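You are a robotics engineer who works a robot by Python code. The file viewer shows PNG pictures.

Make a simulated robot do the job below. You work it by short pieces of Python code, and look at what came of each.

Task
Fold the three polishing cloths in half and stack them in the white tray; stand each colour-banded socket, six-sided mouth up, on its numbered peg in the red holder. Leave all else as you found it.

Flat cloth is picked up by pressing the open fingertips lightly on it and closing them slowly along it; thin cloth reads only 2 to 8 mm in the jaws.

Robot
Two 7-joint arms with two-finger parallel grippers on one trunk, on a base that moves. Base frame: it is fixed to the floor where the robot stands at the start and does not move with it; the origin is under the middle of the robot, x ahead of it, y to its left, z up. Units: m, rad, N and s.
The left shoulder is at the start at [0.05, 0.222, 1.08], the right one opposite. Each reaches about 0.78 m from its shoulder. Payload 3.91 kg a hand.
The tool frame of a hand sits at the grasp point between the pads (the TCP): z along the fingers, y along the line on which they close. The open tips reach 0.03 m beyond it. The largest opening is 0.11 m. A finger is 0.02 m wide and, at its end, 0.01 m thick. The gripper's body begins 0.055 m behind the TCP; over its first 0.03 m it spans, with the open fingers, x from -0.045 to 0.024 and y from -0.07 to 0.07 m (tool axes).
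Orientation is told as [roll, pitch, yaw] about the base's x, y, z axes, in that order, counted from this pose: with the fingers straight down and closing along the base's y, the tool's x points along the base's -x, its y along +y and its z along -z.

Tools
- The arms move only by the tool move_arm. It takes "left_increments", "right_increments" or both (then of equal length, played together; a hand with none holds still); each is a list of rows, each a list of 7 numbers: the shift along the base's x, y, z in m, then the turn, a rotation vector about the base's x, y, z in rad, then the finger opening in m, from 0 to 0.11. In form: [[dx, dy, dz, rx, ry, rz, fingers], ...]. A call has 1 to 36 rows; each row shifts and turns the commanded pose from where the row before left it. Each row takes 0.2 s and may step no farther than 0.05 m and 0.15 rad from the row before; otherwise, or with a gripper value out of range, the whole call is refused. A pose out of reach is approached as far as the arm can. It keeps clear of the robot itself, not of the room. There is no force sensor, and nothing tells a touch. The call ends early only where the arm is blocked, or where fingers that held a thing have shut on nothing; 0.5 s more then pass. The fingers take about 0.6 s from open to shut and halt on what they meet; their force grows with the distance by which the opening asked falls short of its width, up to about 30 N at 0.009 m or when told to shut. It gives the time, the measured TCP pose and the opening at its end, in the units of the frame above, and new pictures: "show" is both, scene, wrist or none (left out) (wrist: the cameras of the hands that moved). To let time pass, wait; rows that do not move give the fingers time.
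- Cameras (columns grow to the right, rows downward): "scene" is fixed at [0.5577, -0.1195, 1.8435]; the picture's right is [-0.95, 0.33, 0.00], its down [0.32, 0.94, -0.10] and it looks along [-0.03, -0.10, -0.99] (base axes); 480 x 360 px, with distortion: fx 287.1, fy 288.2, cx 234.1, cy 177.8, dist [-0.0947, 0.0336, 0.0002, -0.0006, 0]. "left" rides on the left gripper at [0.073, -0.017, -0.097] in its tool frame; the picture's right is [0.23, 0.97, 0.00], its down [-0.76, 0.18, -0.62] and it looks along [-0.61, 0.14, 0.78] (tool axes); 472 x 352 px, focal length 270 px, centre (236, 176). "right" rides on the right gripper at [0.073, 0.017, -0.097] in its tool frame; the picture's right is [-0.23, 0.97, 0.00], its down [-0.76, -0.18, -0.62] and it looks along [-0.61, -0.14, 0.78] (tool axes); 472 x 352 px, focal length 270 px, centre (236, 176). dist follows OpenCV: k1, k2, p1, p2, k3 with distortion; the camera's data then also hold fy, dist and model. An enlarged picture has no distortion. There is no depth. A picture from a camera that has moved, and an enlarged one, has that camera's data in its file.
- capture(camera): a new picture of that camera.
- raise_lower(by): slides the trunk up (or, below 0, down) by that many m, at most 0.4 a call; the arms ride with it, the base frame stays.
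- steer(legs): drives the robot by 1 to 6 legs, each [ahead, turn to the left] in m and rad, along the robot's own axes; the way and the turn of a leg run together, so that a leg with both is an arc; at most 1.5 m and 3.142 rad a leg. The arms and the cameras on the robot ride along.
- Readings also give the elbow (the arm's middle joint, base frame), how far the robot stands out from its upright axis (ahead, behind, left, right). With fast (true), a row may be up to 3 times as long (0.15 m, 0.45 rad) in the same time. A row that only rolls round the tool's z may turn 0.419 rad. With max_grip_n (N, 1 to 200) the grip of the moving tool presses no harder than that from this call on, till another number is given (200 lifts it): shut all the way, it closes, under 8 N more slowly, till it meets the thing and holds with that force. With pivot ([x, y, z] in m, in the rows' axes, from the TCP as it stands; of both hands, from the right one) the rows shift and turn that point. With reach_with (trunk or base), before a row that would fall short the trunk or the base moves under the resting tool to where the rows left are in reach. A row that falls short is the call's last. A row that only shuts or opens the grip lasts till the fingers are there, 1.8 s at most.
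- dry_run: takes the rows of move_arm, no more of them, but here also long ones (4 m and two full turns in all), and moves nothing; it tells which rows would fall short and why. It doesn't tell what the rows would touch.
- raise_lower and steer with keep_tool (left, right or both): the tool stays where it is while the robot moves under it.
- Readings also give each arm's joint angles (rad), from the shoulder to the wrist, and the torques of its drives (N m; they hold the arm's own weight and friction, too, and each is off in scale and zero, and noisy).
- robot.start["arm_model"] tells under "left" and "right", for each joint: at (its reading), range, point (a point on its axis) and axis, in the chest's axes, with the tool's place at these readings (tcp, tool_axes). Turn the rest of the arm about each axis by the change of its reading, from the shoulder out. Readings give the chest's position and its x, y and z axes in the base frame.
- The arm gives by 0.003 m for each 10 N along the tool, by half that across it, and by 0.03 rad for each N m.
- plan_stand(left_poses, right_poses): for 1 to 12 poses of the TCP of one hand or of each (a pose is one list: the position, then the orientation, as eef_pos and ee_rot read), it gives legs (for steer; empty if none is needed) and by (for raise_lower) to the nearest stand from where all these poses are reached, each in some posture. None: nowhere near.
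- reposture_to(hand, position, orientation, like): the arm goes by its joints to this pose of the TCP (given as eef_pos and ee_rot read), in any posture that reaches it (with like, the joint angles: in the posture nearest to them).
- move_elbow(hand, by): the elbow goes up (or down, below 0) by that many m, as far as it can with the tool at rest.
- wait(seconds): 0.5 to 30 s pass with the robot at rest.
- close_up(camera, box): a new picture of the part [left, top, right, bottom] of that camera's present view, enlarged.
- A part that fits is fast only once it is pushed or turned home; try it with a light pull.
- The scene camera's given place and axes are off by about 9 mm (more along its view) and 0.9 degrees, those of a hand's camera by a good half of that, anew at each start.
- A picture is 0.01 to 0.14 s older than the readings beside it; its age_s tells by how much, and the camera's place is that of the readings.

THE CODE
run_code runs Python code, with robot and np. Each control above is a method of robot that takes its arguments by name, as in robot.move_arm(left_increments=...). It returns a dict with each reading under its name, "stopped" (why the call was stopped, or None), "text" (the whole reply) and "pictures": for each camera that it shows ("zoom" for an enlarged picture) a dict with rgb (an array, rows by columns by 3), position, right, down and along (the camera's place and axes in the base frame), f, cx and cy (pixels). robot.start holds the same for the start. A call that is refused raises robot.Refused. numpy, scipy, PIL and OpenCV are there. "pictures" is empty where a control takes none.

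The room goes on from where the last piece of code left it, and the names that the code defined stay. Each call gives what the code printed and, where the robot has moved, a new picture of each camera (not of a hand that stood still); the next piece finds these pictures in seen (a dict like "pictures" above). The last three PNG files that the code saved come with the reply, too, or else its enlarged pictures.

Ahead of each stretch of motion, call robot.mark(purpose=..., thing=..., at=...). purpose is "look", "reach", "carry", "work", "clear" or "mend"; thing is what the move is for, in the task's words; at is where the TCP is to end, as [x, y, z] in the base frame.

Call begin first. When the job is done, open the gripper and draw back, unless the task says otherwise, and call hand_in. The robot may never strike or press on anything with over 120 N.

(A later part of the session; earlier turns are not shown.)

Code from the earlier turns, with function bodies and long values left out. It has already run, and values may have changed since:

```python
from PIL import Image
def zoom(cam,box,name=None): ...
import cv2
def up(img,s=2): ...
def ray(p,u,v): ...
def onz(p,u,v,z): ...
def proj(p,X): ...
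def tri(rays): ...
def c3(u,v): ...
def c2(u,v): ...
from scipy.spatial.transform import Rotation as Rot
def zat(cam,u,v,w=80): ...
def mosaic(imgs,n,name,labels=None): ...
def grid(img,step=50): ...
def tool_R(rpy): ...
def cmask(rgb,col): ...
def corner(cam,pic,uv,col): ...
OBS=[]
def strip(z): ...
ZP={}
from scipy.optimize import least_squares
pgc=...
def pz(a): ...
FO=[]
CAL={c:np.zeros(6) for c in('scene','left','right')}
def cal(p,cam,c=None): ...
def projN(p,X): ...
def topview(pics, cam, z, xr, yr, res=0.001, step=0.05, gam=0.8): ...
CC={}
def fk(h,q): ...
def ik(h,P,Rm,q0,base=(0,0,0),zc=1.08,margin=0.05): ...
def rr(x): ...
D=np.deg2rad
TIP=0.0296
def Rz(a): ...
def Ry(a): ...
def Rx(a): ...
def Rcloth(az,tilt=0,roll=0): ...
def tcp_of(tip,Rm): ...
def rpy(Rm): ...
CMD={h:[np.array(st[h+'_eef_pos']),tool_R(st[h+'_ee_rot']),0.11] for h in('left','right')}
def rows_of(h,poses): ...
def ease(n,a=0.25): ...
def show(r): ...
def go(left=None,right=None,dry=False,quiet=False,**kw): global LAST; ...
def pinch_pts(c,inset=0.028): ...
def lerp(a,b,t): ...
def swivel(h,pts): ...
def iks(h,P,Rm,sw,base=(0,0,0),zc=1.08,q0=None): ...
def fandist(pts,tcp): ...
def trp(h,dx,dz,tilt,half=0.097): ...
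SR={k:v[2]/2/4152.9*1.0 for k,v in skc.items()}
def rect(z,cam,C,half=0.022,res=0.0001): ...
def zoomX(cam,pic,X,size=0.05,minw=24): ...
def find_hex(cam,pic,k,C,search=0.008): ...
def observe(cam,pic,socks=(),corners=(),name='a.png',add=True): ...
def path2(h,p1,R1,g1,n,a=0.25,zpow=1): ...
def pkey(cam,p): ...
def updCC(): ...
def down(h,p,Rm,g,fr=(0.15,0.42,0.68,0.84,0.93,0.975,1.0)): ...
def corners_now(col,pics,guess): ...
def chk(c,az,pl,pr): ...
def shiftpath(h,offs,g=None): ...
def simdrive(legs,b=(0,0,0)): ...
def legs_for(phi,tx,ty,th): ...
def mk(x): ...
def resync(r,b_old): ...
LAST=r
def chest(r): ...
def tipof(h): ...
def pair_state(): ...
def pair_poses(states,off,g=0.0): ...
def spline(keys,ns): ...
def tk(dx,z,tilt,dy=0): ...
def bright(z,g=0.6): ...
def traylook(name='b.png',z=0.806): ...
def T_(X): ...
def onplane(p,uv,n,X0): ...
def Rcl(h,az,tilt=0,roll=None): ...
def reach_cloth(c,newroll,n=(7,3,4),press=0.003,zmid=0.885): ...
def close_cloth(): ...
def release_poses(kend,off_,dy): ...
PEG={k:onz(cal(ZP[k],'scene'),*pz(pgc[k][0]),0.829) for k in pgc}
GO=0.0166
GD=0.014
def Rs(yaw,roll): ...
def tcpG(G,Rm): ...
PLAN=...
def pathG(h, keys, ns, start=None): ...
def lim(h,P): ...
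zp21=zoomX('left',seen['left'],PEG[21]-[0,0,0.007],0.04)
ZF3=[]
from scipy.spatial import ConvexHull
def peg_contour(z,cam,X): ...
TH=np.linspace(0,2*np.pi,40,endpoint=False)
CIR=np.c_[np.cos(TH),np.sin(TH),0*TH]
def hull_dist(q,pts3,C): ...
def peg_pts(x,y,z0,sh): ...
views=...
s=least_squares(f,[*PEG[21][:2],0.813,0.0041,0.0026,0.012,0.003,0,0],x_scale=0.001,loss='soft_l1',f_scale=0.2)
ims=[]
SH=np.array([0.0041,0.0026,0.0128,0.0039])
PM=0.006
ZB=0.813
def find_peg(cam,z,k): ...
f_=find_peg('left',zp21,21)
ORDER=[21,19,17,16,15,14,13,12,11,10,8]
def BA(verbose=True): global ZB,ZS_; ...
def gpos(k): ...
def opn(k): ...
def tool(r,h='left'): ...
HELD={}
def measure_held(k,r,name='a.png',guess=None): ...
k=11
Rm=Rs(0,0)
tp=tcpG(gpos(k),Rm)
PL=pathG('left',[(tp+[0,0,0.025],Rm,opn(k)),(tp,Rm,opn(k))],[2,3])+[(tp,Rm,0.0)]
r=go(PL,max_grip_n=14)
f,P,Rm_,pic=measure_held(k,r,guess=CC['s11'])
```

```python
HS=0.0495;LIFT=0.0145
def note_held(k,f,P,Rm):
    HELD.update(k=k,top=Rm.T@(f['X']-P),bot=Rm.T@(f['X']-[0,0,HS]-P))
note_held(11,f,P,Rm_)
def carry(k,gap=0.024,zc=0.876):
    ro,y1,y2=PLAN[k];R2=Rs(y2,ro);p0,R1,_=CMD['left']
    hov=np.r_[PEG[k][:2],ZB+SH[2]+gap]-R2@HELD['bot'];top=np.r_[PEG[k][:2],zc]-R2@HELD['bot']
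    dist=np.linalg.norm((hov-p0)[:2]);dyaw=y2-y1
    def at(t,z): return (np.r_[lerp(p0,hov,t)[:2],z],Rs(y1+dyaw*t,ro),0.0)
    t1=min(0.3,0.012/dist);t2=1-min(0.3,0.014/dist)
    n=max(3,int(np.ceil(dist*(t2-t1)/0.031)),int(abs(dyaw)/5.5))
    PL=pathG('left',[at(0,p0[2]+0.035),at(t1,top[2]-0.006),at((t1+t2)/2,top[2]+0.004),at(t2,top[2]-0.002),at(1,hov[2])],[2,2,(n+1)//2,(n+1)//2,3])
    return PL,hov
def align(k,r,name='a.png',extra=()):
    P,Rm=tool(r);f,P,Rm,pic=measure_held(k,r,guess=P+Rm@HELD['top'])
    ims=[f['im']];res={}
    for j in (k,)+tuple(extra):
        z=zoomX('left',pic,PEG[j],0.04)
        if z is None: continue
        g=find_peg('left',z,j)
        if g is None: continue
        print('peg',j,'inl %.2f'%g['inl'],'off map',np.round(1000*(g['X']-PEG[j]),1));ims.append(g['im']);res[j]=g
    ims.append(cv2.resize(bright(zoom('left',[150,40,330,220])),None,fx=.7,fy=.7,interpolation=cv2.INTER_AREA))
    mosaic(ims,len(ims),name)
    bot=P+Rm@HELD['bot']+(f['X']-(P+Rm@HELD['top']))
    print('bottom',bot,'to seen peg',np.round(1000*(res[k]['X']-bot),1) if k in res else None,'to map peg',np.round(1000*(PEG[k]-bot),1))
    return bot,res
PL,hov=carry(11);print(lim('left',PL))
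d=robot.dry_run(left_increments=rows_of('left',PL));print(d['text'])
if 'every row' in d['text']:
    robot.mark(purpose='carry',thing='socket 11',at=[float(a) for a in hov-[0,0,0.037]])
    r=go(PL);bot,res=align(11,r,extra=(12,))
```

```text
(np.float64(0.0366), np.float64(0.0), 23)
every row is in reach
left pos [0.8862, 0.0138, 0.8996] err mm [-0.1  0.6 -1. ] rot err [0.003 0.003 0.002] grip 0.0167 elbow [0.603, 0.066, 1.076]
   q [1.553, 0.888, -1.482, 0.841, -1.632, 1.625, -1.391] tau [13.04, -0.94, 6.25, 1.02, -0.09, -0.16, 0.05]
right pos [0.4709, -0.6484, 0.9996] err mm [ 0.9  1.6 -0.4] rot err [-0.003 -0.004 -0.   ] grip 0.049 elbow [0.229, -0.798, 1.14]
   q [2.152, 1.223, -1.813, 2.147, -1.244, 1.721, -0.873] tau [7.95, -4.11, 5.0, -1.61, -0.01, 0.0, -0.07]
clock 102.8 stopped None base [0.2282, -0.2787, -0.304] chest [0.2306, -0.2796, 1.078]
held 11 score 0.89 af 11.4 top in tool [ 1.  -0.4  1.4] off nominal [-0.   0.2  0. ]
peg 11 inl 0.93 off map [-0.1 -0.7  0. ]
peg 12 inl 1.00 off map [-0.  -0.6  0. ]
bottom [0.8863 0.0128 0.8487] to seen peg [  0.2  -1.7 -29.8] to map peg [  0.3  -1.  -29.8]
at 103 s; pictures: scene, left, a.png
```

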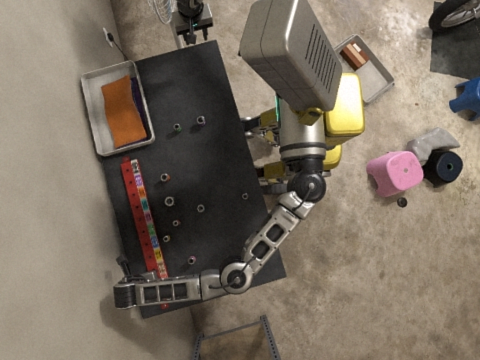

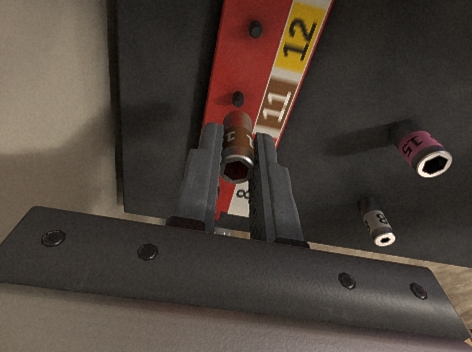

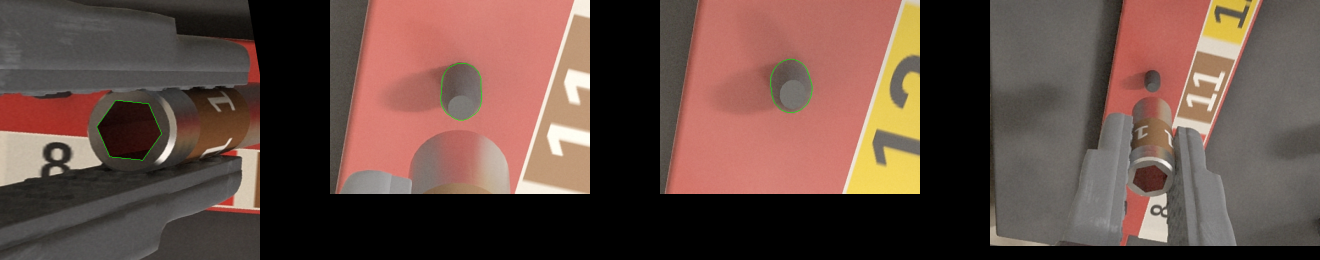

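```python
def bottom_check(k,bot,name=None):
    pic=robot.capture(camera='left')['pictures']['left'];z=zoomX('left',pic,bot,0.04);q=cal(z,'left');im=bright(z,.5).copy()
    u,v,_=projN(q,bot+SR[k]*CIR)
    for a,b in zip(u,v): cv2.circle(im,(int(round(a)),int(round(b))),1,(0,255,0),-1)
    if name: Image.fromarray(up(im)).save(name)
    return im
bottom_check(11,bot,'a.png');
for j,g in res.items(): OBS.append(('p%d'%j,'left',g['z'],g['uv']))
new=observe('left',seen['left'],(15,8),(),'b.png')
```

```text
left 15 score 1.21 15.0 [ 0.1 -0.7  0. ]
left 8 score 1.20 8.0 [ 0.  -0.6  0. ]
at 103 s; pictures: a.png, b.png
```

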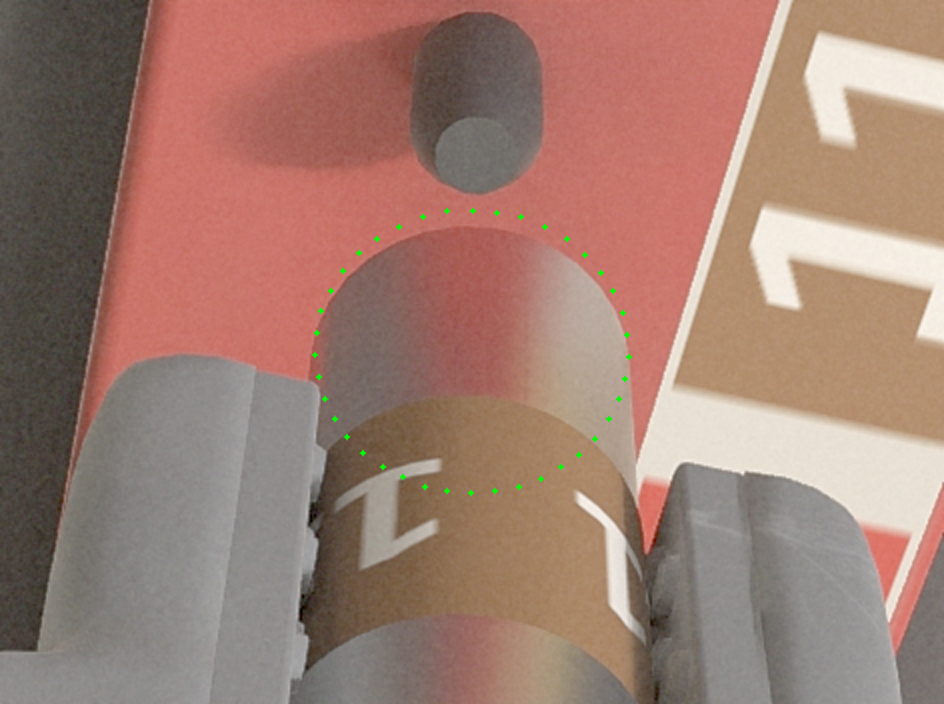

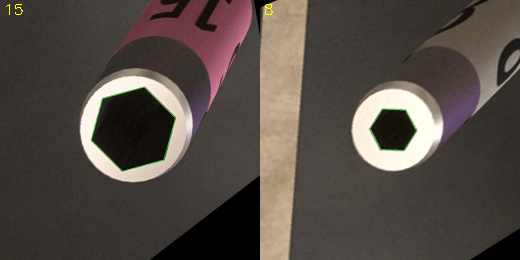

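```python
def insert(k,bot,target,press=0.0012):
    p0,Rm,_=CMD['left'];dxy=np.r_[(target-bot)[:2],0];dz=bot[2]-ZB+press
    a=bot[2]-(ZB+SH[2]+0.003)
    zs=[a*0.35,a*0.8,a,a+0.004,a+0.008,(a+0.008+dz)/2,dz]
    fr=[0.7,1,1,1,1,1,1]
    return [(p0+dxy*t-[0,0,z],Rm,0.0) for z,t in zip(zs,fr)]
def seated(k,r,name='a.png'):
    P,Rm=tool(r);f,P,Rm,pic=measure_held(k,r,guess=P+Rm@HELD['top'])
    bot=P+Rm@HELD['bot'];print('bottom over base mm %.1f'%(1000*(bot[2]-ZB)),'top vs peg',np.round(1000*(f['X']-PEG[k])[:2],1))
    mosaic([f['im'],bright(zoom('left',[160,70,320,220]))],2,name)
    return bot[2]-ZB,f
r=go(insert(11,bot,res[11]['X']));seated(11,r);
```

```text
left pos [0.8864, 0.012, 0.8624] err mm [-0.   0.5 -1.1] rot err [0.003 0.005 0.002] grip 0.0167 elbow [0.604, 0.065, 1.061]
   q [1.48, 0.883, -1.484, 0.838, -1.627, 1.55, -1.389] tau [13.51, -0.87, 6.21, 0.94, -0.03, -0.15, 0.0]
right pos [0.471, -0.6483, 0.9996] err mm [ 1.   1.7 -0.4] rot err [-0.003 -0.004 -0.   ] grip 0.049 elbow [0.229, -0.798, 1.14]
   q [2.152, 1.223, -1.813, 2.147, -1.244, 1.721, -0.873] tau [7.89, -4.04, 4.97, -1.73, 0.01, 0.0, -0.07]
clock 104.4 stopped None base [0.2282, -0.2787, -0.304] chest [0.2307, -0.2795, 1.078]
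held 11 score 0.97 af 11.0 top in tool [ 1.  -0.6  1.4] off nominal [0.1 0.2 0. ]
bottom over base mm -1.4 top vs peg [ 0.4 -0.9]
at 104 s; pictures: scene, left, a.png
```

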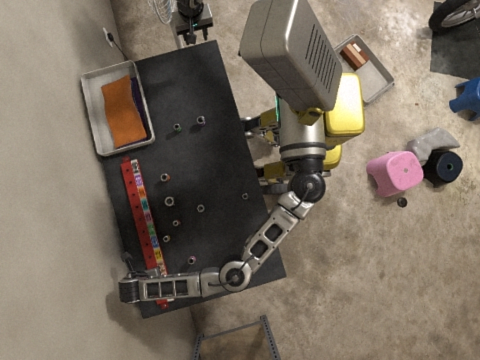

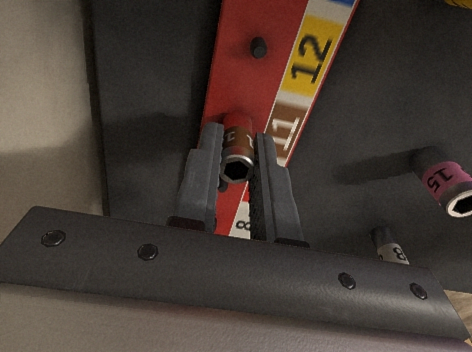

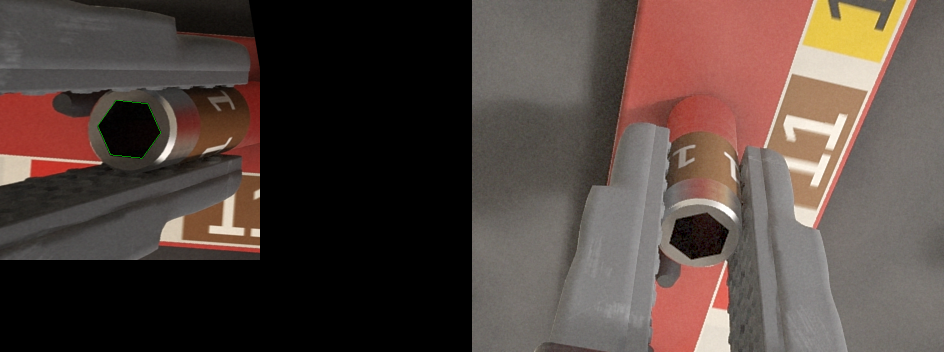

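```python
p0,Rm,_=CMD['left']
r=go([(p0-[0,0,0.0025],Rm,0.0)]);seated(11,r);
```

```text
left pos [0.8864, 0.012, 0.8615] err mm [-0.   0.5  0.5] rot err [0.003 0.003 0.002] grip 0.0167 elbow [0.604, 0.065, 1.061]
   q [1.477, 0.883, -1.484, 0.838, -1.627, 1.546, -1.389] tau [11.9, -0.98, 5.54, 1.02, -0.07, -0.28, 0.07]
right pos [0.4708, -0.6484, 0.9997] err mm [ 0.8  1.6 -0.3] rot err [-0.003 -0.004 -0.   ] grip 0.049 elbow [0.229, -0.798, 1.14]
   q [2.152, 1.223, -1.813, 2.147, -1.244, 1.721, -0.873] tau [7.79, -3.94, 5.0, -1.6, 0.0, 0.0, -0.07]
clock 104.8 stopped None base [0.2282, -0.2787, -0.304] chest [0.2305, -0.2796, 1.0781]
held 11 score 0.99 af 11.0 top in tool [ 1.  -0.4  1.4] off nominal [-0.   0.2  0. ]
bottom over base mm -2.3 top vs peg [ 0.2 -0.9]
at 105 s; pictures: scene, a.png
```

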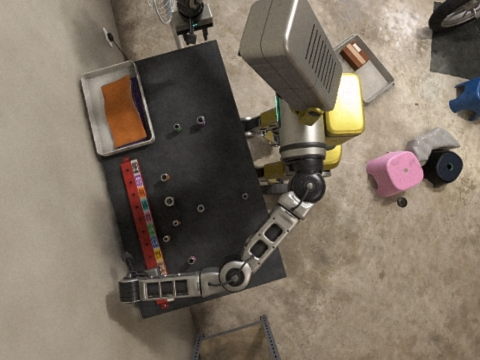

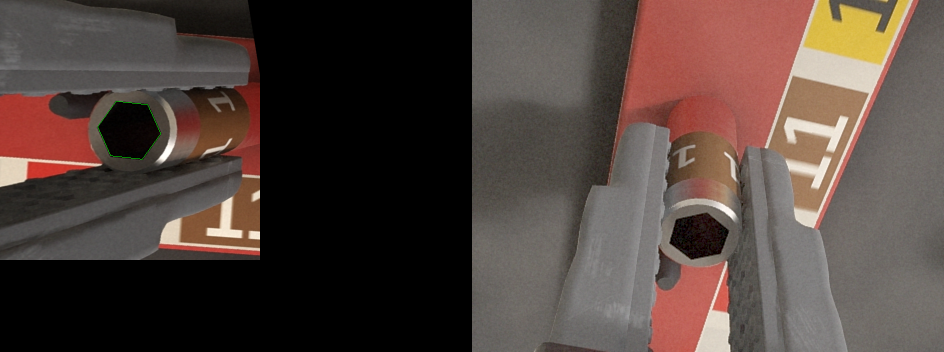

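```python
BA(False)
def fetch(kp,k,zc=0.888):
    # let go of kp, rise, travel, and come down round socket k; zc = height of the grip point on the way
    p0,R0_,_=CMD['left'];ro,y1,_=PLAN[k];R1=Rs(y1,ro);G0=p0+GO*R0_[:,2];G1=gpos(k)
    rv=Rot.from_matrix(R1@R0_.T).as_rotvec();dist=np.linalg.norm((G1-G0)[:2]);g0=round(2*SR[kp]+0.012,4);g1=opn(k)
    def at(t,z,g):
        Rm=Rot.from_rotvec(rv*t).as_matrix()@R0_;return (tcpG(np.r_[lerp(G0,G1,t)[:2],z],Rm),Rm,g)
    t1=min(0.25,0.012/dist);t2=1-min(0.25,0.012/dist)
    n=max(2,int(np.ceil(dist*(t2-t1)/0.033)),int(np.ceil(np.linalg.norm(rv)/0.095)))
    st0=(p0,R0_,g0)
    PL=[st0]+pathG('left',[at(0,G0[2]+0.03,g0),at(t1,zc+0.004,g0),at((t1+t2)/2,zc+0.008,(g0+g1)/2),at(t2,zc-0.004,g1),at(1,G1[2]+0.028,g1),at(1,G1[2],g1)],[2,1,(n+1)//2,(n+1)//2,2,2],start=st0)
    return PL+[(PL[-1][0],PL[-1][1],0.0)]
def do_fetch(kp,k):
    PL=fetch(kp,k);print(lim('left',PL))
    d=robot.dry_run(left_increments=rows_of('left',PL))
    if 'every row' not in d['text']: print(d['text']);return None
    robot.mark(purpose='clear',thing='socket %d'%kp,at=[float(a) for a in PL[3][0]])
    r=go(PL[:1],quiet=True)
    robot.mark(purpose='reach',thing='socket %d'%k,at=[float(a) for a in PL[-1][0]])
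    r=go(PL[1:],max_grip_n=14,quiet=True);brief(r)
    f,P,Rm,pic=measure_held(k,r,guess=CC['s%d'%k]);note_held(k,f,P,Rm);HELD['z0']=P[2]
    mosaic([f['im'],bright(zoom('left',[160,70,320,220]))],2,'c.png')
    return r
def brief(r):
    h='left';print('t',r['clock'],'pos',r[h+'_eef_pos'],'err',np.round(1000*(np.array(r[h+'_eef_pos'])-CMD[h][0]),1),'rot',np.round(Rot.from_matrix(tool_R(r[h+'_ee_rot'])@CMD[h][1].T).as_rotvec(),3),'grip',r[h+'_gripper_width'],'tau',r[h+'_joint torques'][:3],'stopped',r['stopped'])
PLt=fetch(11,15)
for p,Rm,g in PLt: print(np.round(p+TIP*Rm[:,2],3),g)
r=do_fetch(11,15)
```

```text
cost 91.0 124 left [ 0.0012 -0.0024 -0.0074 -0.0015 -0.0113 -0.0074] [0.0004 0.0012 0.0013 0.0028 0.0019 0.0014]
zcloth,zsock,hw,tz [0.8011 0.8477 0.0093 0.0294] peg0 [ 0.8589 -0.3554  0.8184] [0.0005 0.0005 0.0017] step [0.0034 0.0459] po [0.0005 0.0008 0.001  0.0005 0.0008]
[0.886 0.011 0.831] 0.0298
[0.886 0.011 0.842] 0.0298
[0.886 0.011 0.861] 0.0298
[0.874 0.013 0.879] 0.0298
[0.848 0.015 0.882] 0.0316
[0.815 0.018 0.883] 0.0346
[0.781 0.021 0.879] 0.037599999999999995
[0.756 0.023 0.871] 0.0394
[0.748 0.024 0.861] 0.0394
[0.744 0.024 0.849] 0.0394
[0.744 0.024 0.832] 0.0394
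[0.744 0.024 0.821] 0.0394
[0.744 0.024 0.821] 0.0
(np.float64(0.0348), np.float64(0.0), 13)
t 109.1 pos [0.7443, 0.0245, 0.8494] err [-0.1  0.2 -0.9] rot [0.003 0.002 0.002] grip 0.0224 tau [7.56, 0.07, 8.45] stopped None
held 15 score 0.96 af 15.4 top in tool [ 0.5 -0.5  1.7] off nominal [ 0.3 -0.3  0. ]
at 109 s; pictures: scene, left, c.png
```

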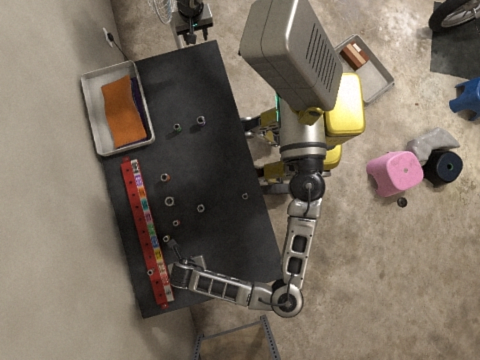

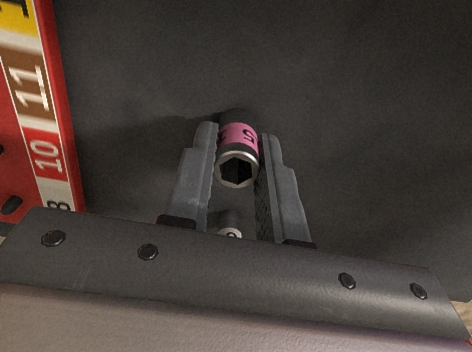

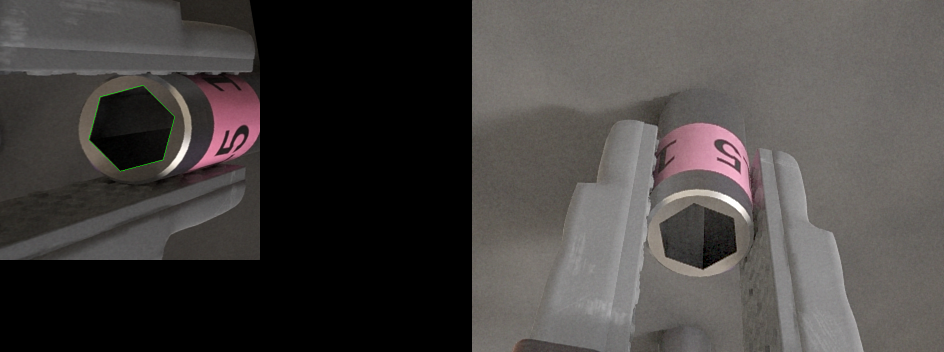

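```python
def carry(k,zc=0.876,side=0.0):
    ro,y1,y2=PLAN[k];R2=Rs(y2,ro);p0,R1,_=CMD['left']
    gap=float(np.clip((SR[k]+0.0035)/np.tan(D(max(5,26-ro))),0.016,0.031))
    xy=PEG[k][:2]-side*R2[:2,0]/np.linalg.norm(R2[:2,0])
    hov=np.r_[xy,ZB+SH[2]+gap]-R2@HELD['bot'];top=np.r_[xy,zc]-R2@HELD['bot']
    dist=np.linalg.norm((hov-p0)[:2]);dyaw=y2-y1
    def at(t,z): return (np.r_[lerp(p0,hov,t)[:2],z],Rs(y1+dyaw*t,ro),0.0)
    t1=min(0.3,0.012/dist);t2=1-min(0.3,0.012/dist)
    n=max(2,int(np.ceil(dist*(t2-t1)/0.033)),int(abs(dyaw)/5.5))
    return pathG('left',[at(0,p0[2]+0.035),at(t1,top[2]-0.006),at((t1+t2)/2,top[2]+0.004),at(t2,top[2]-0.003),at(1,hov[2])],[2,2,(n+1)//2,(n+1)//2,2]),hov
def insert(k,bot,target,r,press=0.0015):
    p0,Rm,_=CMD['left'];dxy=np.r_[(target-bot)[:2],0];dz=tool(r)[0][2]-(HELD['z0']+0.012)+press
    a=dz-press-SH[2]-0.003
    zs=[a*0.3,a*0.72,a,a+0.005,a+0.011,dz];fr=[0.6,0.95,1,1,1,1]
    return [(p0+dxy*t-[0,0,z],Rm,0.0) for z,t in zip(zs,fr)]
def do_place(k,extra=(),side=0.0):
    PL,hov=carry(k,side=side);print(lim('left',PL))
    d=robot.dry_run(left_increments=rows_of('left',PL))
    if 'every row' not in d['text']: print(d['text']);return False
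    robot.mark(purpose='carry',thing='socket %d'%k,at=[float(a) for a in np.r_[(PEG[k]-PL[-1][1]@HELD['bot'])[:2],HELD['z0']+0.012]])
    r=go(PL,quiet=True);brief(r)
    if r['stopped'] or abs(r['left_gripper_width']-2*SR[k])>0.004: return False
    bot,res=align(k,r,'a.png',extra)
    good={j:g for j,g in res.items() if g['inl']>0.85 and np.linalg.norm(g['X']-PEG[j])<0.0025}
    if not good: print('no peg seen');return False
    target=good[k]['X'] if k in good else PEG[k]+np.mean([g['X']-PEG[j] for j,g in good.items()],0)
    for j,g in good.items(): OBS.append(('p%d'%j,'left',g['z'],g['uv']))
    if np.linalg.norm((target-bot)[:2])>side+0.004: print('offset too large');return False
    r=go(insert(k,bot,target,r),quiet=True);brief(r)
    _,f=seated(k,r,'b.png');lift=tool(r)[0][2]-HELD['z0'];slip=np.linalg.norm(tool(r)[1].T@(f['X']-tool(r)[0])-HELD['top'])
    print('lift %.4f slip %.4f'%(lift,slip));return lift<0.0137 and slip<0.0012 and f['score']>0.6
ok=do_place(15,(16,17));print(ok)
```

```text
(np.float64(0.0316), np.float64(0.0), 14)
clock: 110.9
left_eef_pos: [0.7641, -0.0062, 0.9258]
left_ee_rot: [0.003, -0.002, 1.498]
left_gripper_width: 0.0
left_joint angles: [1.538, 1.281, -1.415, 1.642, -1.573, 1.7, -0.981]
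left_joint torques: [9.09, -1.49, 8.67, 0.31, -0.16, -0.05, -0.01]
left_elbow: [0.527, 0.154, 1.08]
right_eef_pos: [0.4709, -0.6484, 0.9996]
right_ee_rot: [0.004, -0.003, -1.646]
right_gripper_width: 0.049
right_joint angles: [2.149, 1.225, -1.815, 2.15, -1.25, 1.717, -0.873]
right_joint torques: [7.72, -4.0, 4.98, -1.73, 0.02, 0.0, -0.07]
right_elbow: [0.229, -0.798, 1.141]
left joints allow a turn about the tool's z of: [1.92, -3.84]
trunk travel left (down, up): [-0.322, 0.16]
robot x, y, heading: [0.2282, -0.2787, -0.304]
stands out: [0.49, 0.29, 0.56, 0.56]
chest position: [0.2306, -0.2796, 1.0802]
chest axes: [[0.9547, -0.2977, 0.0], [0.2977, 0.9547, 0.0001], [0.0, -0.0001, 1.0]]
stopped in row 6 (left hand): the held thing left the tool; the commanded pose is now the measured one
t 110.9 pos [0.7641, -0.0062, 0.9258] err [-108.   165.    18.4] rot [0.002 0.003 0.002] grip 0.0 tau [9.09, -1.49, 8.67] stopped stopped in row 6 (left hand): the held thing left the tool; the commanded pose is now the measured one
False
at 111 s; pictures: scene, left
```

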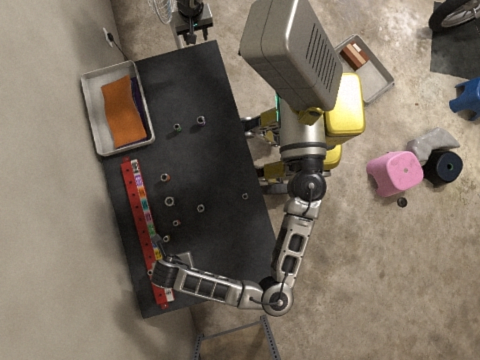

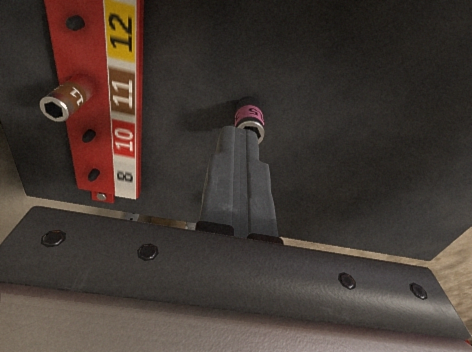

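```python
CMD['left']=[np.array(LAST['left_eef_pos']),tool_R(LAST['left_ee_rot']),0.0]
za=zoom('left',[215,90,285,150]);zb2=zoom('scene',[170,240,215,275])
mosaic([grid(bright(za,.6)),bright(zb2,.6)],2,'a.png')
print(proj(cal(za,'left'),CC['s15']),proj(cal(za,'left'),CC['s15']-[0,0,0.048]),CC['s15'])
f=find_hex('left',seen['left'],11,np.r_[PEG[11][:2],ZS_+0.012]);print(f['score'],f['X']-PEG[11])
```

```text
[273.3291 325.8477] [259.3021 160.5947] [0.7444 0.0243 0.8477]
1.0988477 [0.     0.     0.0413]
at 111 s; pictures: a.png
```

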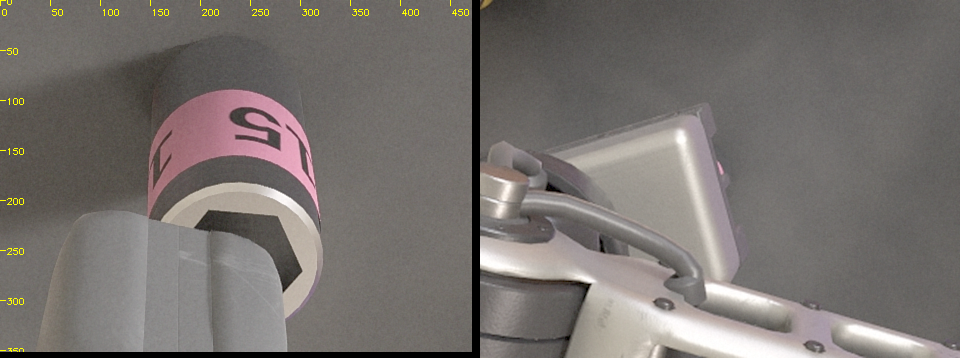

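```python
X=onz(cal(za,'left'),236,258,ZS_);print(X)
# later sightings of this socket belong to its new place
OBS[:]=[(('s15old',)+o[1:]) if o[0]=='s15' else o for o in OBS];CC['s15old']=CC['s15'].copy();CC['s15']=X
k=15;Rm=Rs(0,0);tp=tcpG(gpos(k),Rm)
robot.mark(purpose='mend',thing='socket 15',at=[float(a) for a in tp])
PL=pathG('left',[(tp+[0.003,-0.004,0.06],Rm,0.04),(tp+[0,0,0.045],Rm,0.04)],[2,2])
r=go(PL,max_grip_n=200,quiet=True);brief(r)
pic=robot.capture(camera='left')['pictures']['left'];f=find_hex('left',pic,k,CC['s15']);print(f['score'],f['X'])
if f['score']>0.8:
    CC['s15']=f['X'];tp=tcpG(gpos(k),Rm)
    r=go(pathG('left',[(tp+[0,0,0.025],Rm,0.04),(tp,Rm,0.04)],[2,2])+[(tp,Rm,0.0)],quiet=True);brief(r)
    f,P,Rm_,pic=measure_held(k,r,guess=CC['s15']);note_held(k,f,P,Rm_);HELD['z0']=P[2]
    mosaic([f['im'],bright(zoom('left',[160,70,320,220]))],2,'c.png')
```

```text
[0.7513 0.015  0.8477]
t 112.1 pos [0.7511, 0.015, 0.8956] err [-0.2  0.   0.3] rot [0.002 0.003 0.002] grip 0.0401 tau [7.93, -0.4, 8.39] stopped None
1.018026 [0.7512 0.0157 0.8477]
t 113.7 pos [0.7516, 0.0162, 0.8498] err [ 0.4  0.5 -0.5] rot [0.002 0.003 0.003] grip 0.0207 tau [8.35, -0.33, 8.8] stopped None
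held 15 score 1.01 af 15.0 top in tool [ 0.8 -0.6  2.1] off nominal [ 0.9 -0.3  0. ]
at 114 s; pictures: scene, left, c.png
```

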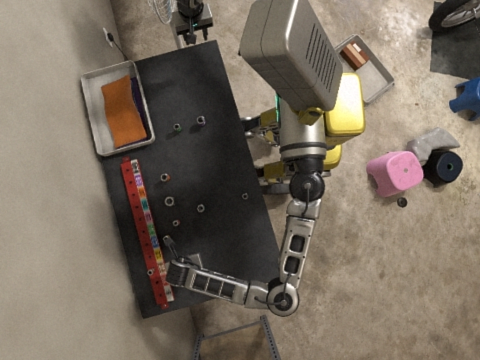

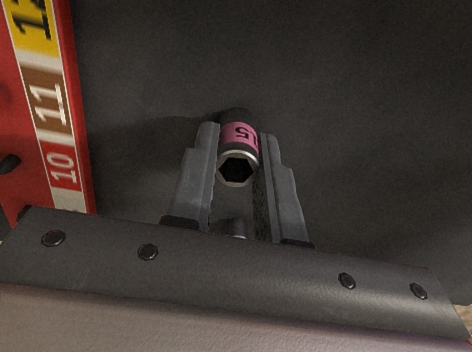

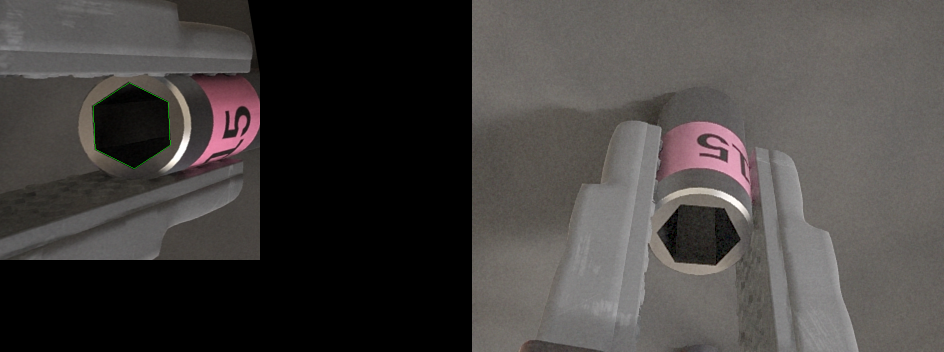

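```python
robot.mark(purpose='carry',thing='socket 15',at=[float(a) for a in np.r_[PEG[15][:2],HELD['z0']+0.012]])
r=go(shiftpath('left',[(0,0,0.005),(0,0,0.015)]),quiet=True);brief(r)
P,Rm_=tool(r);f,P,Rm_,pic=measure_held(15,r,guess=P+Rm_@HELD['top'])
mosaic([f['im'],bright(zoom('left',[160,70,320,220]))],2,'c.png')
```

```text
t 114.5 pos [0.7516, 0.016, 0.8655] err [0.4 0.3 0.2] rot [0.002 0.004 0.001] grip 0.0207 tau [8.57, 0.13, 9.06] stopped None
held 15 score 0.98 af 15.0 top in tool [ 0.8 -0.4  2.1] off nominal [-0.1  0.   0. ]
at 115 s; pictures: scene, left, c.png
```

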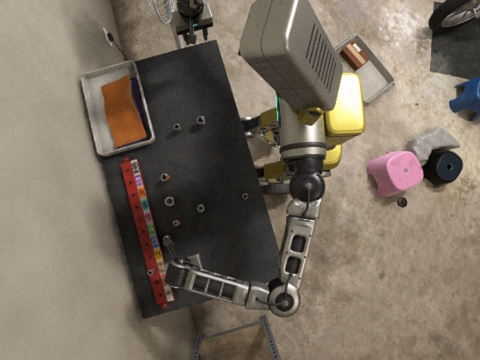

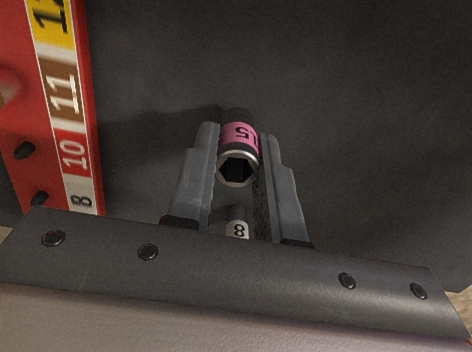

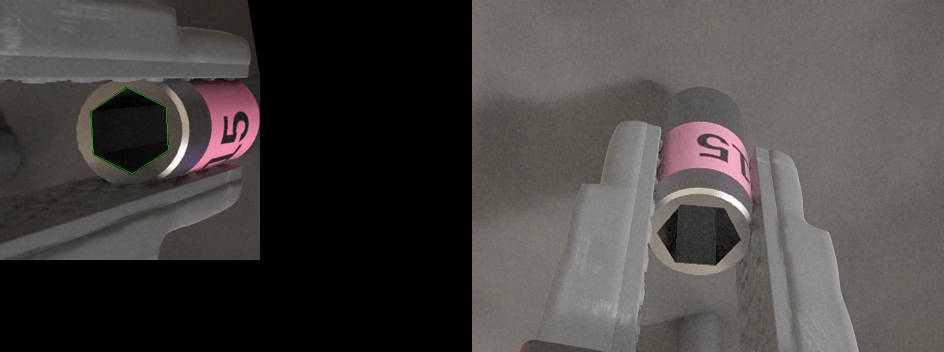

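```python
def carry(k,zc=0.876,side=0.0):
    ro,y1,y2=PLAN[k];R2=Rs(y2,ro);p0,R1,_=CMD['left']
    gap=float(np.clip((SR[k]+0.0035)/np.tan(D(max(5,26-ro))),0.016,0.031))
    xy=PEG[k][:2]-side*R2[:2,0]/np.linalg.norm(R2[:2,0])
    hov=np.r_[xy,ZB+SH[2]+gap]-R2@HELD['bot'];top=np.r_[xy,zc]-R2@HELD['bot']
    dist=np.linalg.norm((hov-p0)[:2]);dyaw=y2-y1
    def at(t,z): return (np.r_[lerp(p0,hov,t)[:2],z],Rs(y1+dyaw*t,ro),0.0)
    t1=min(0.3,0.012/dist);t2=1-min(0.3,0.012/dist)
    n=max(2,int(np.ceil(dist*(t2-t1)/0.03)),int(abs(dyaw)/5.5))
    return pathG('left',[at(0,HELD['z0']+0.038),at(t1,top[2]-0.006),at((t1+t2)/2,top[2]+0.004),at(t2,top[2]-0.003),at(1,hov[2])],[3 if p0[2]<HELD['z0']+0.01 else 2,2,(n+1)//2,(n+1)//2,2]),hov
ok=do_place(15,(16,17));print(ok)
```

```text
(np.float64(0.0298), np.float64(0.0), 14)
t 117.8 pos [0.8722, -0.1712, 0.9081] err [ 0.2 -0.3  0.3] rot [ 0.002 -0.002  0.001] grip 0.0207 tau [14.86, -0.49, 7.05] stopped None
held 15 score 0.91 af 15.4 top in tool [ 0.8 -0.5  2.1] off nominal [-0.  0.  0.]
peg 15 inl 1.00 off map [-0.1 -0.4  0. ]
peg 16 inl 1.00 off map [ 0.1 -0.3  0. ]
bottom [ 0.8729 -0.172   0.8565] to seen peg [ -0.3  -0.3 -38.1] to map peg [ -0.2   0.1 -38.1]
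t 119.3 pos [0.8717, -0.1708, 0.8618] err [-0.1  0.4  1.8] rot [-0.    -0.002  0.001] grip 0.0207 tau [13.07, -1.26, 5.95] stopped None
held 15 score 0.97 af 15.0 top in tool [ 0.7 -0.5  2.1] off nominal [-0.   0.2  0. ]
bottom over base mm -2.2 top vs peg [-0.5  0.4]
lift 0.0120 slip 0.0002
True
at 119 s; pictures: scene, left, a.png, b.png
```

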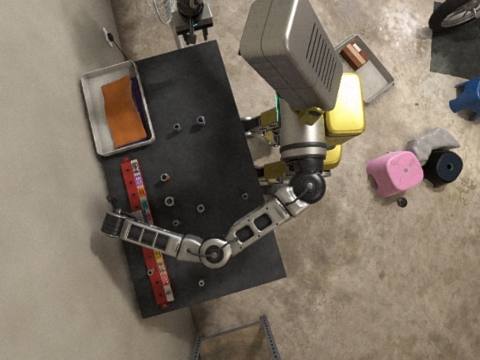

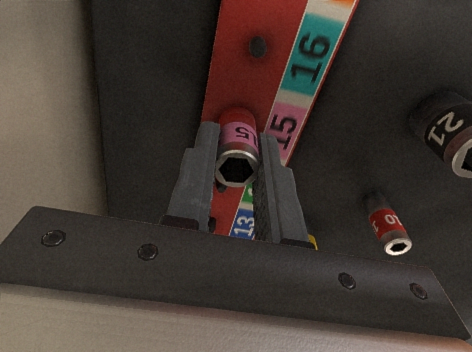

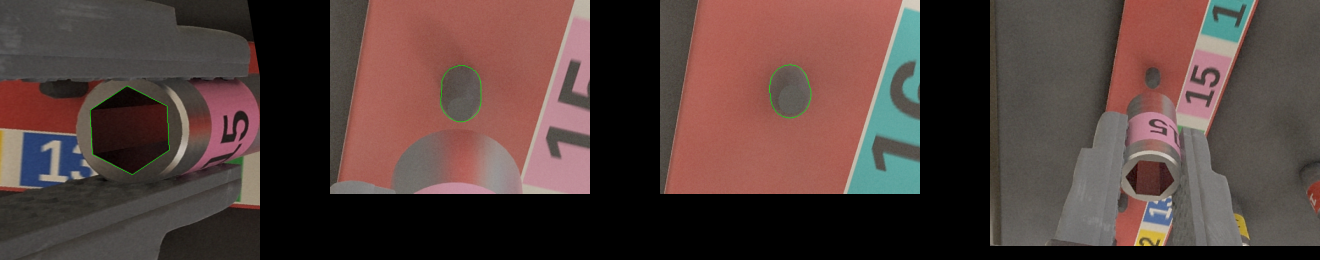

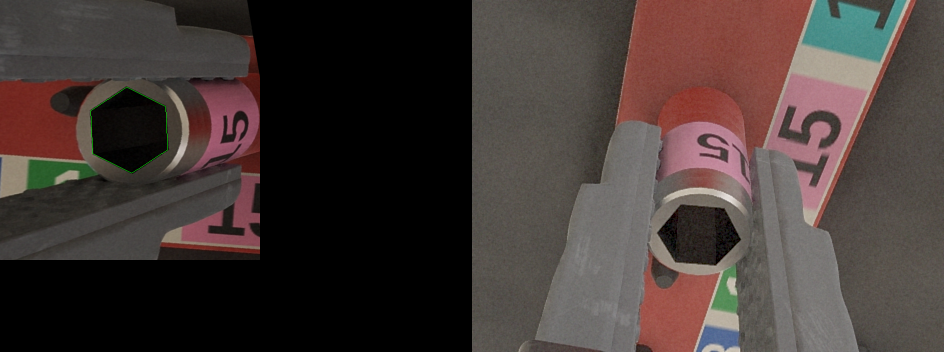

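```python
def do_fetch(kp,k):
    PL=fetch(kp,k);print(lim('left',PL))
    d=robot.dry_run(left_increments=rows_of('left',PL))
    if 'every row' not in d['text']: print(d['text']);return False
    robot.mark(purpose='reach',thing='socket %d'%k,at=[float(a) for a in PL[-1][0]])
    robot.mark(purpose='clear',thing='socket %d'%kp,at=[float(a) for a in PL[0][0]])
    r=go(PL[:1],quiet=True)
    if r['left_gripper_width']<2*SR[kp]+0.005: print('not open');return False
    robot.mark(purpose='reach',thing='socket %d'%k,at=[float(a) for a in PL[-1][0]])
    r=go(PL[1:],quiet=True);brief(r)
    f,P,Rm,pic=measure_held(k,r,guess=CC['s%d'%k]);note_held(k,f,P,Rm);HELD['z0']=P[2]
    mosaic([f['im'],bright(zoom('left',[160,70,320,220]))],2,'c.png')
    return (not r['stopped']) and f['score']>0.7 and -0.004<r['left_gripper_width']-2*SR[k]<0 and np.linalg.norm(f['X']-CC['s%d'%k])<0.003
ok=do_fetch(15,16) and do_place(16,(17,));print(ok)
```

```text
(np.float64(0.0299), np.float64(0.0), 17)
t 123.8 pos [0.6523, -0.1327, 0.8505] err [-0.1  0.3  0.2] rot [ 0.003 -0.     0.001] grip 0.0221 tau [8.68, -0.53, 8.01] stopped None
held 16 score 0.97 af 16.4 top in tool [ 0.2 -0.4  2.8] off nominal [0.3 0.  0. ]
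(np.float64(0.0314), np.float64(0.0), 15)
t 127.2 pos [0.8694, -0.217, 0.9081] err [ 0.6  0.3 -0.4] rot [ 0.005 -0.     0.002] grip 0.0221 tau [15.88, -1.07, 6.6] stopped None
held 16 score 0.87 af 16.4 top in tool [ 0.5 -0.6  2.8] off nominal [ 0.1 -0.3  0. ]
peg 16 inl 1.00 off map [ 0.1 -0.5  0. ]
peg 17 inl 1.00 off map [ 0.1 -0.3  0. ]
bottom [ 0.87   -0.2174  0.8558] to seen peg [ -0.7  -0.8 -37.4] to map peg [ -0.8  -0.4 -37.4]
t 128.7 pos [0.8681, -0.218, 0.8624] err [0.  0.2 1. ] rot [ 0.004 -0.     0.002] grip 0.0221 tau [15.17, -1.11, 6.34] stopped None
held 16 score 0.92 af 16.4 top in tool [ 0.6 -0.6  2.8] off nominal [ 0.1 -0.3  0. ]
bottom over base mm -2.3 top vs peg [-0.5 -0.9]
lift 0.0119 slip 0.0004
True
at 129 s; pictures: scene, left, c.png, a.png, b.png
```

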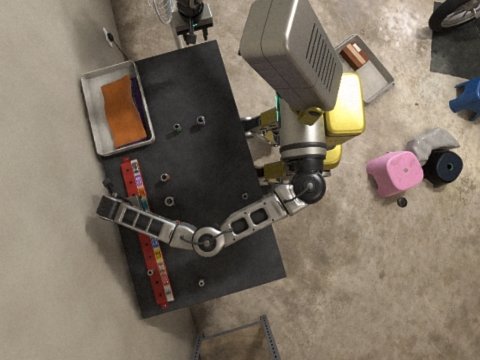

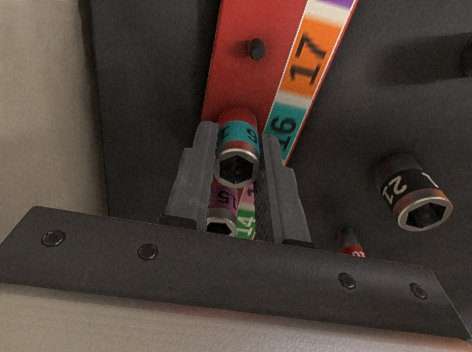

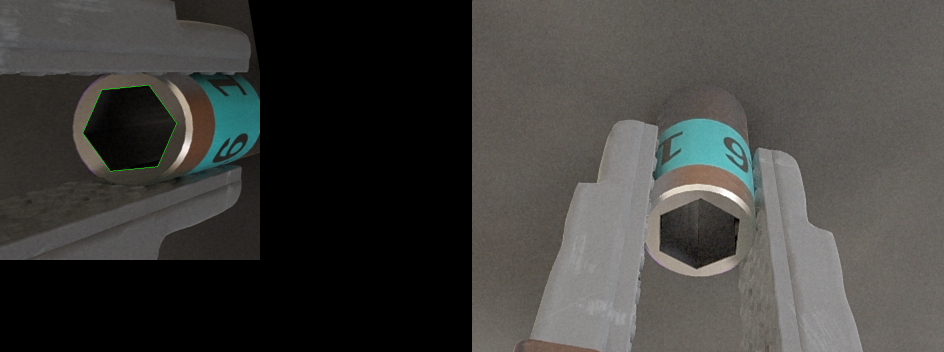

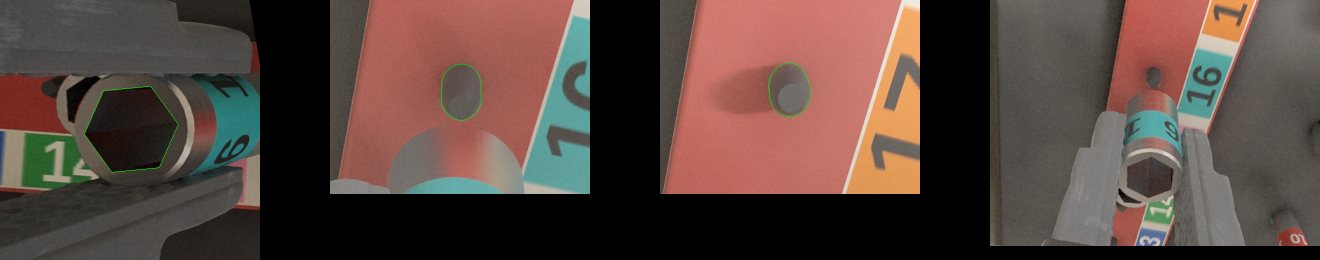

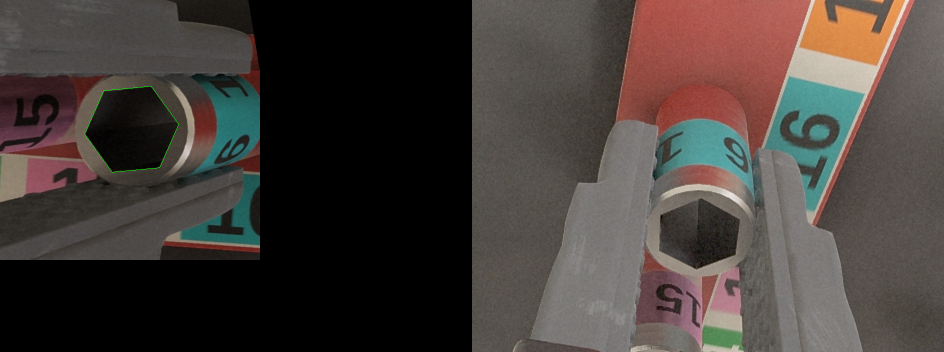

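```python
ok=do_fetch(16,21);print(ok)
if ok:
    robot.mark(purpose='carry',thing='socket 21',at=[float(a) for a in np.r_[PEG[21][:2],HELD['z0']+0.012]])
    r=go(shiftpath('left',[(0,0,0.005),(0,0,0.015)]),quiet=True);brief(r)
    P,Rm_=tool(r);f,P,Rm_,pic=measure_held(21,r,guess=P+Rm_@HELD['top'])
    mosaic([f['im'],bright(zoom('left',[160,70,320,220]))],2,'b.png')
```

```text
(np.float64(0.0211), np.float64(0.076), 15)
t 132.7 pos [0.7443, -0.1888, 0.8494] err [-0.3  0.3 -0.3] rot [ 0.002 -0.001  0.002] grip 0.0296 tau [10.45, 0.21, 8.61] stopped None
held 21 score 0.43 af 21.0 top in tool [ 4.1 -1.3  2.9] off nominal [1.  0.3 0. ]
False
at 133 s; pictures: scene, left, c.png
```

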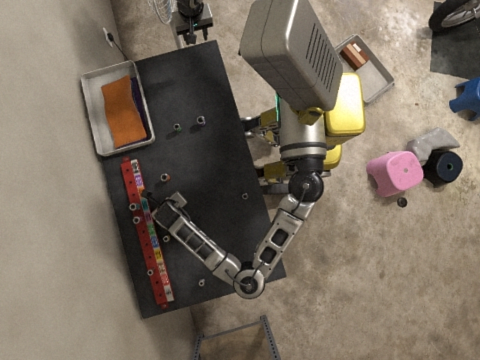

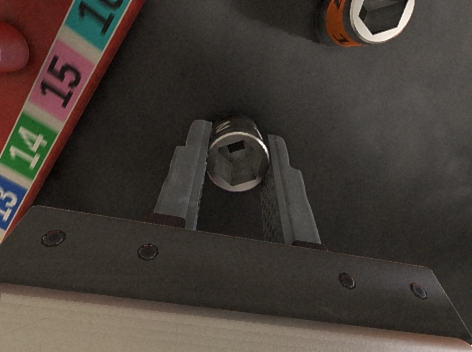

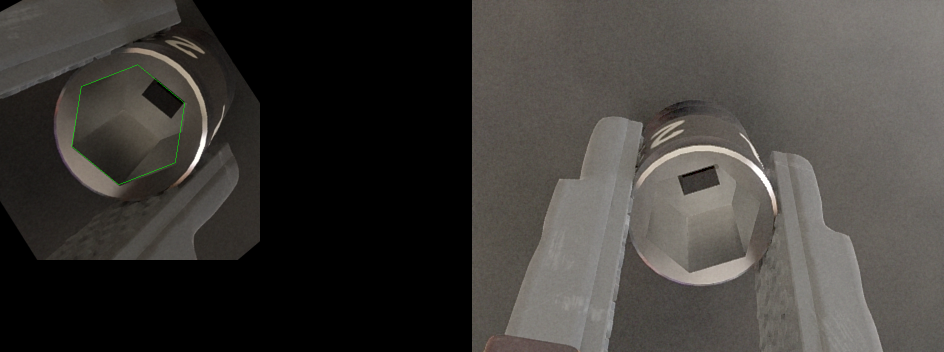

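```python
from scipy.ndimage import map_coordinates
from scipy.optimize import minimize
_find_hex0=find_hex if '_find_hex0' not in globals() else _find_hex0
def find_hex(cam,pic,k,C,search=0.008):
    f=_find_hex0(cam,pic,k,C,search)
    if f is None or f['score']>0.8: return f
    z=zoomX(cam,pic,C,0.05);im,G=rect(z,cam,C,half=0.026)
    g=cv2.GaussianBlur(np.log(im.astype(np.float32).mean(2)+12),(0,0),2.0)
    gx=cv2.Sobel(g,cv2.CV_32F,1,0)/8;gy=cv2.Sobel(g,cv2.CV_32F,0,1)/8
    ss=np.linspace(-.42,.42,14);th=np.linspace(0,2*np.pi,72,endpoint=False)
    def score(x,y,ang):
        a=D(ang+60*np.arange(6));nx,ny=np.cos(a)[:,None],np.sin(a)[:,None];af=(k+0.3)*10
        px=x+nx*af/2-ny*ss*af/np.sqrt(3);py=y+ny*af/2+nx*ss*af/np.sqrt(3)
        v=map_coordinates(gx,[py,px],order=1)*nx+map_coordinates(gy,[py,px],order=1)*ny
        s1=np.abs(np.tanh(v/0.02).mean(1)).mean()
        px=x+SR[k]*1e4*0.985*np.cos(th);py=y+SR[k]*1e4*0.985*np.sin(th)
        v=map_coordinates(gx,[py,px],order=1)*np.cos(th)+map_coordinates(gy,[py,px],order=1)*np.sin(th)
        return s1+0.7*np.tanh(-v/0.03).mean()
    cand=sorted(((score(260+dx,260+dy_,an),260+dx,260+dy_,an) for dx in range(-21,22,3) for dy_ in range(-21,22,3) for an in range(0,60,4)),reverse=True)[:3]
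    s=min((minimize(lambda p:-score(*p),c[1:],method='Nelder-Mead',options=dict(initial_simplex=np.array(c[1:])+np.vstack([np.zeros(3),2*np.eye(3)]))) for c in cand),key=lambda s:s.fun)
    x,y,ang=s.x;X=G[int(round(y)),int(round(x))];af=k+0.3
    im=(255*(im/255.)**0.6).astype(np.uint8)
    cv2.polylines(im,[np.array([[x+af*10/np.sqrt(3)*np.cos(D(ang+30+60*j)),y+af*10/np.sqrt(3)*np.sin(D(ang+30+60*j))] for j in range(6)]).round().astype(np.int32)],True,(0,255,0),1);cv2.circle(im,(int(x),int(y)),int(SR[k]*1e4),(0,255,0),1)
    return dict(z=strip(z),uv=proj(cal(z,cam),X),X=X,score=-s.fun,im=cv2.resize(im,(260,260),interpolation=cv2.INTER_AREA),af=af,big=im)
f,P,Rm_,pic=measure_held(21,LAST,guess=CC['s21']);Image.fromarray(f.get('big',f['im'])).save('a.png')
```

```text
held 21 score 1.19 af 21.3 top in tool [ 4.4 -1.3  3. ] off nominal [1.1 0.  0. ]
at 133 s; pictures: a.png
```

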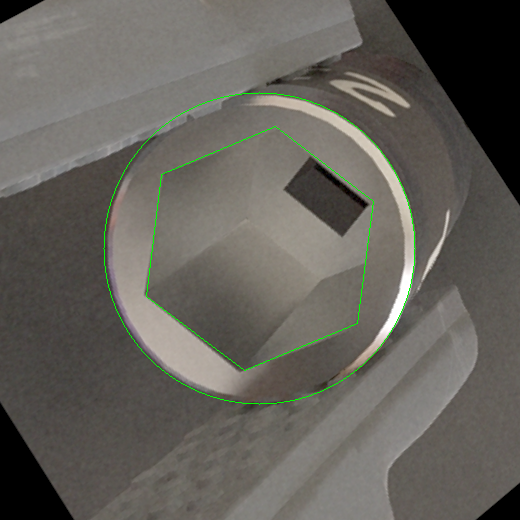

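```python
note_held(21,f,P,Rm_)
robot.mark(purpose='carry',thing='socket 21',at=[float(a) for a in np.r_[PEG[21][:2],HELD['z0']+0.012]])
r=go(shiftpath('left',[(0,0,0.005),(0,0,0.015)]),quiet=True);brief(r)
P,Rm_=tool(r);gs_=P+Rm_@HELD['top'];f,P,Rm_,pic=measure_held(21,r,guess=gs_)
mosaic([f['im'],bright(zoom('left',[160,70,320,220]))],2,'c.png')
if np.linalg.norm(f['X']-gs_)<0.0007 and f['score']>0.8:
    ok=do_place(21,(),side=0.016);print(ok)
```

```text
t 133.5 pos [0.7446, -0.1887, 0.8653] err [-0.   0.4  0.6] rot [0.002 0.001 0.002] grip 0.0296 tau [11.41, -0.26, 9.85] stopped None
held 21 score 1.13 af 21.3 top in tool [ 4.4 -0.9  2.9] off nominal [-0.3 -0.   0. ]
(np.float64(0.0301), np.float64(0.0), 12)
t 136.4 pos [0.8504, -0.3361, 0.9069] err [ 0.1 -0.1 -0.5] rot [0.004 0.001 0.002] grip 0.0296 tau [16.18, -0.83, 7.84] stopped None
held 21 score 0.81 af 21.3 top in tool [ 4.3 -1.2  2.9] off nominal [-0.1  0.1  0. ]
peg 21 inl 0.86 off map [-0.1 -0.1  0. ]
bottom [ 0.8531 -0.3402  0.8557] to seen peg [  5.6 -15.3 -37.3] to map peg [  5.8 -15.2 -37.3]
t 137.8 pos [0.8565, -0.3513, 0.8614] err [0.6 0.  1. ] rot [ 0.002 -0.001  0.002] grip 0.0296 tau [15.71, -1.58, 6.74] stopped None
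held 21 score 0.89 af 21.3 top in tool [ 4.3 -1.1  2.9] off nominal [-0.1  0.   0. ]
bottom over base mm -2.2 top vs peg [ 0.5 -0.2]
lift 0.0120 slip 0.0002
True
at 138 s; pictures: scene, left, c.png, a.png, b.png
```

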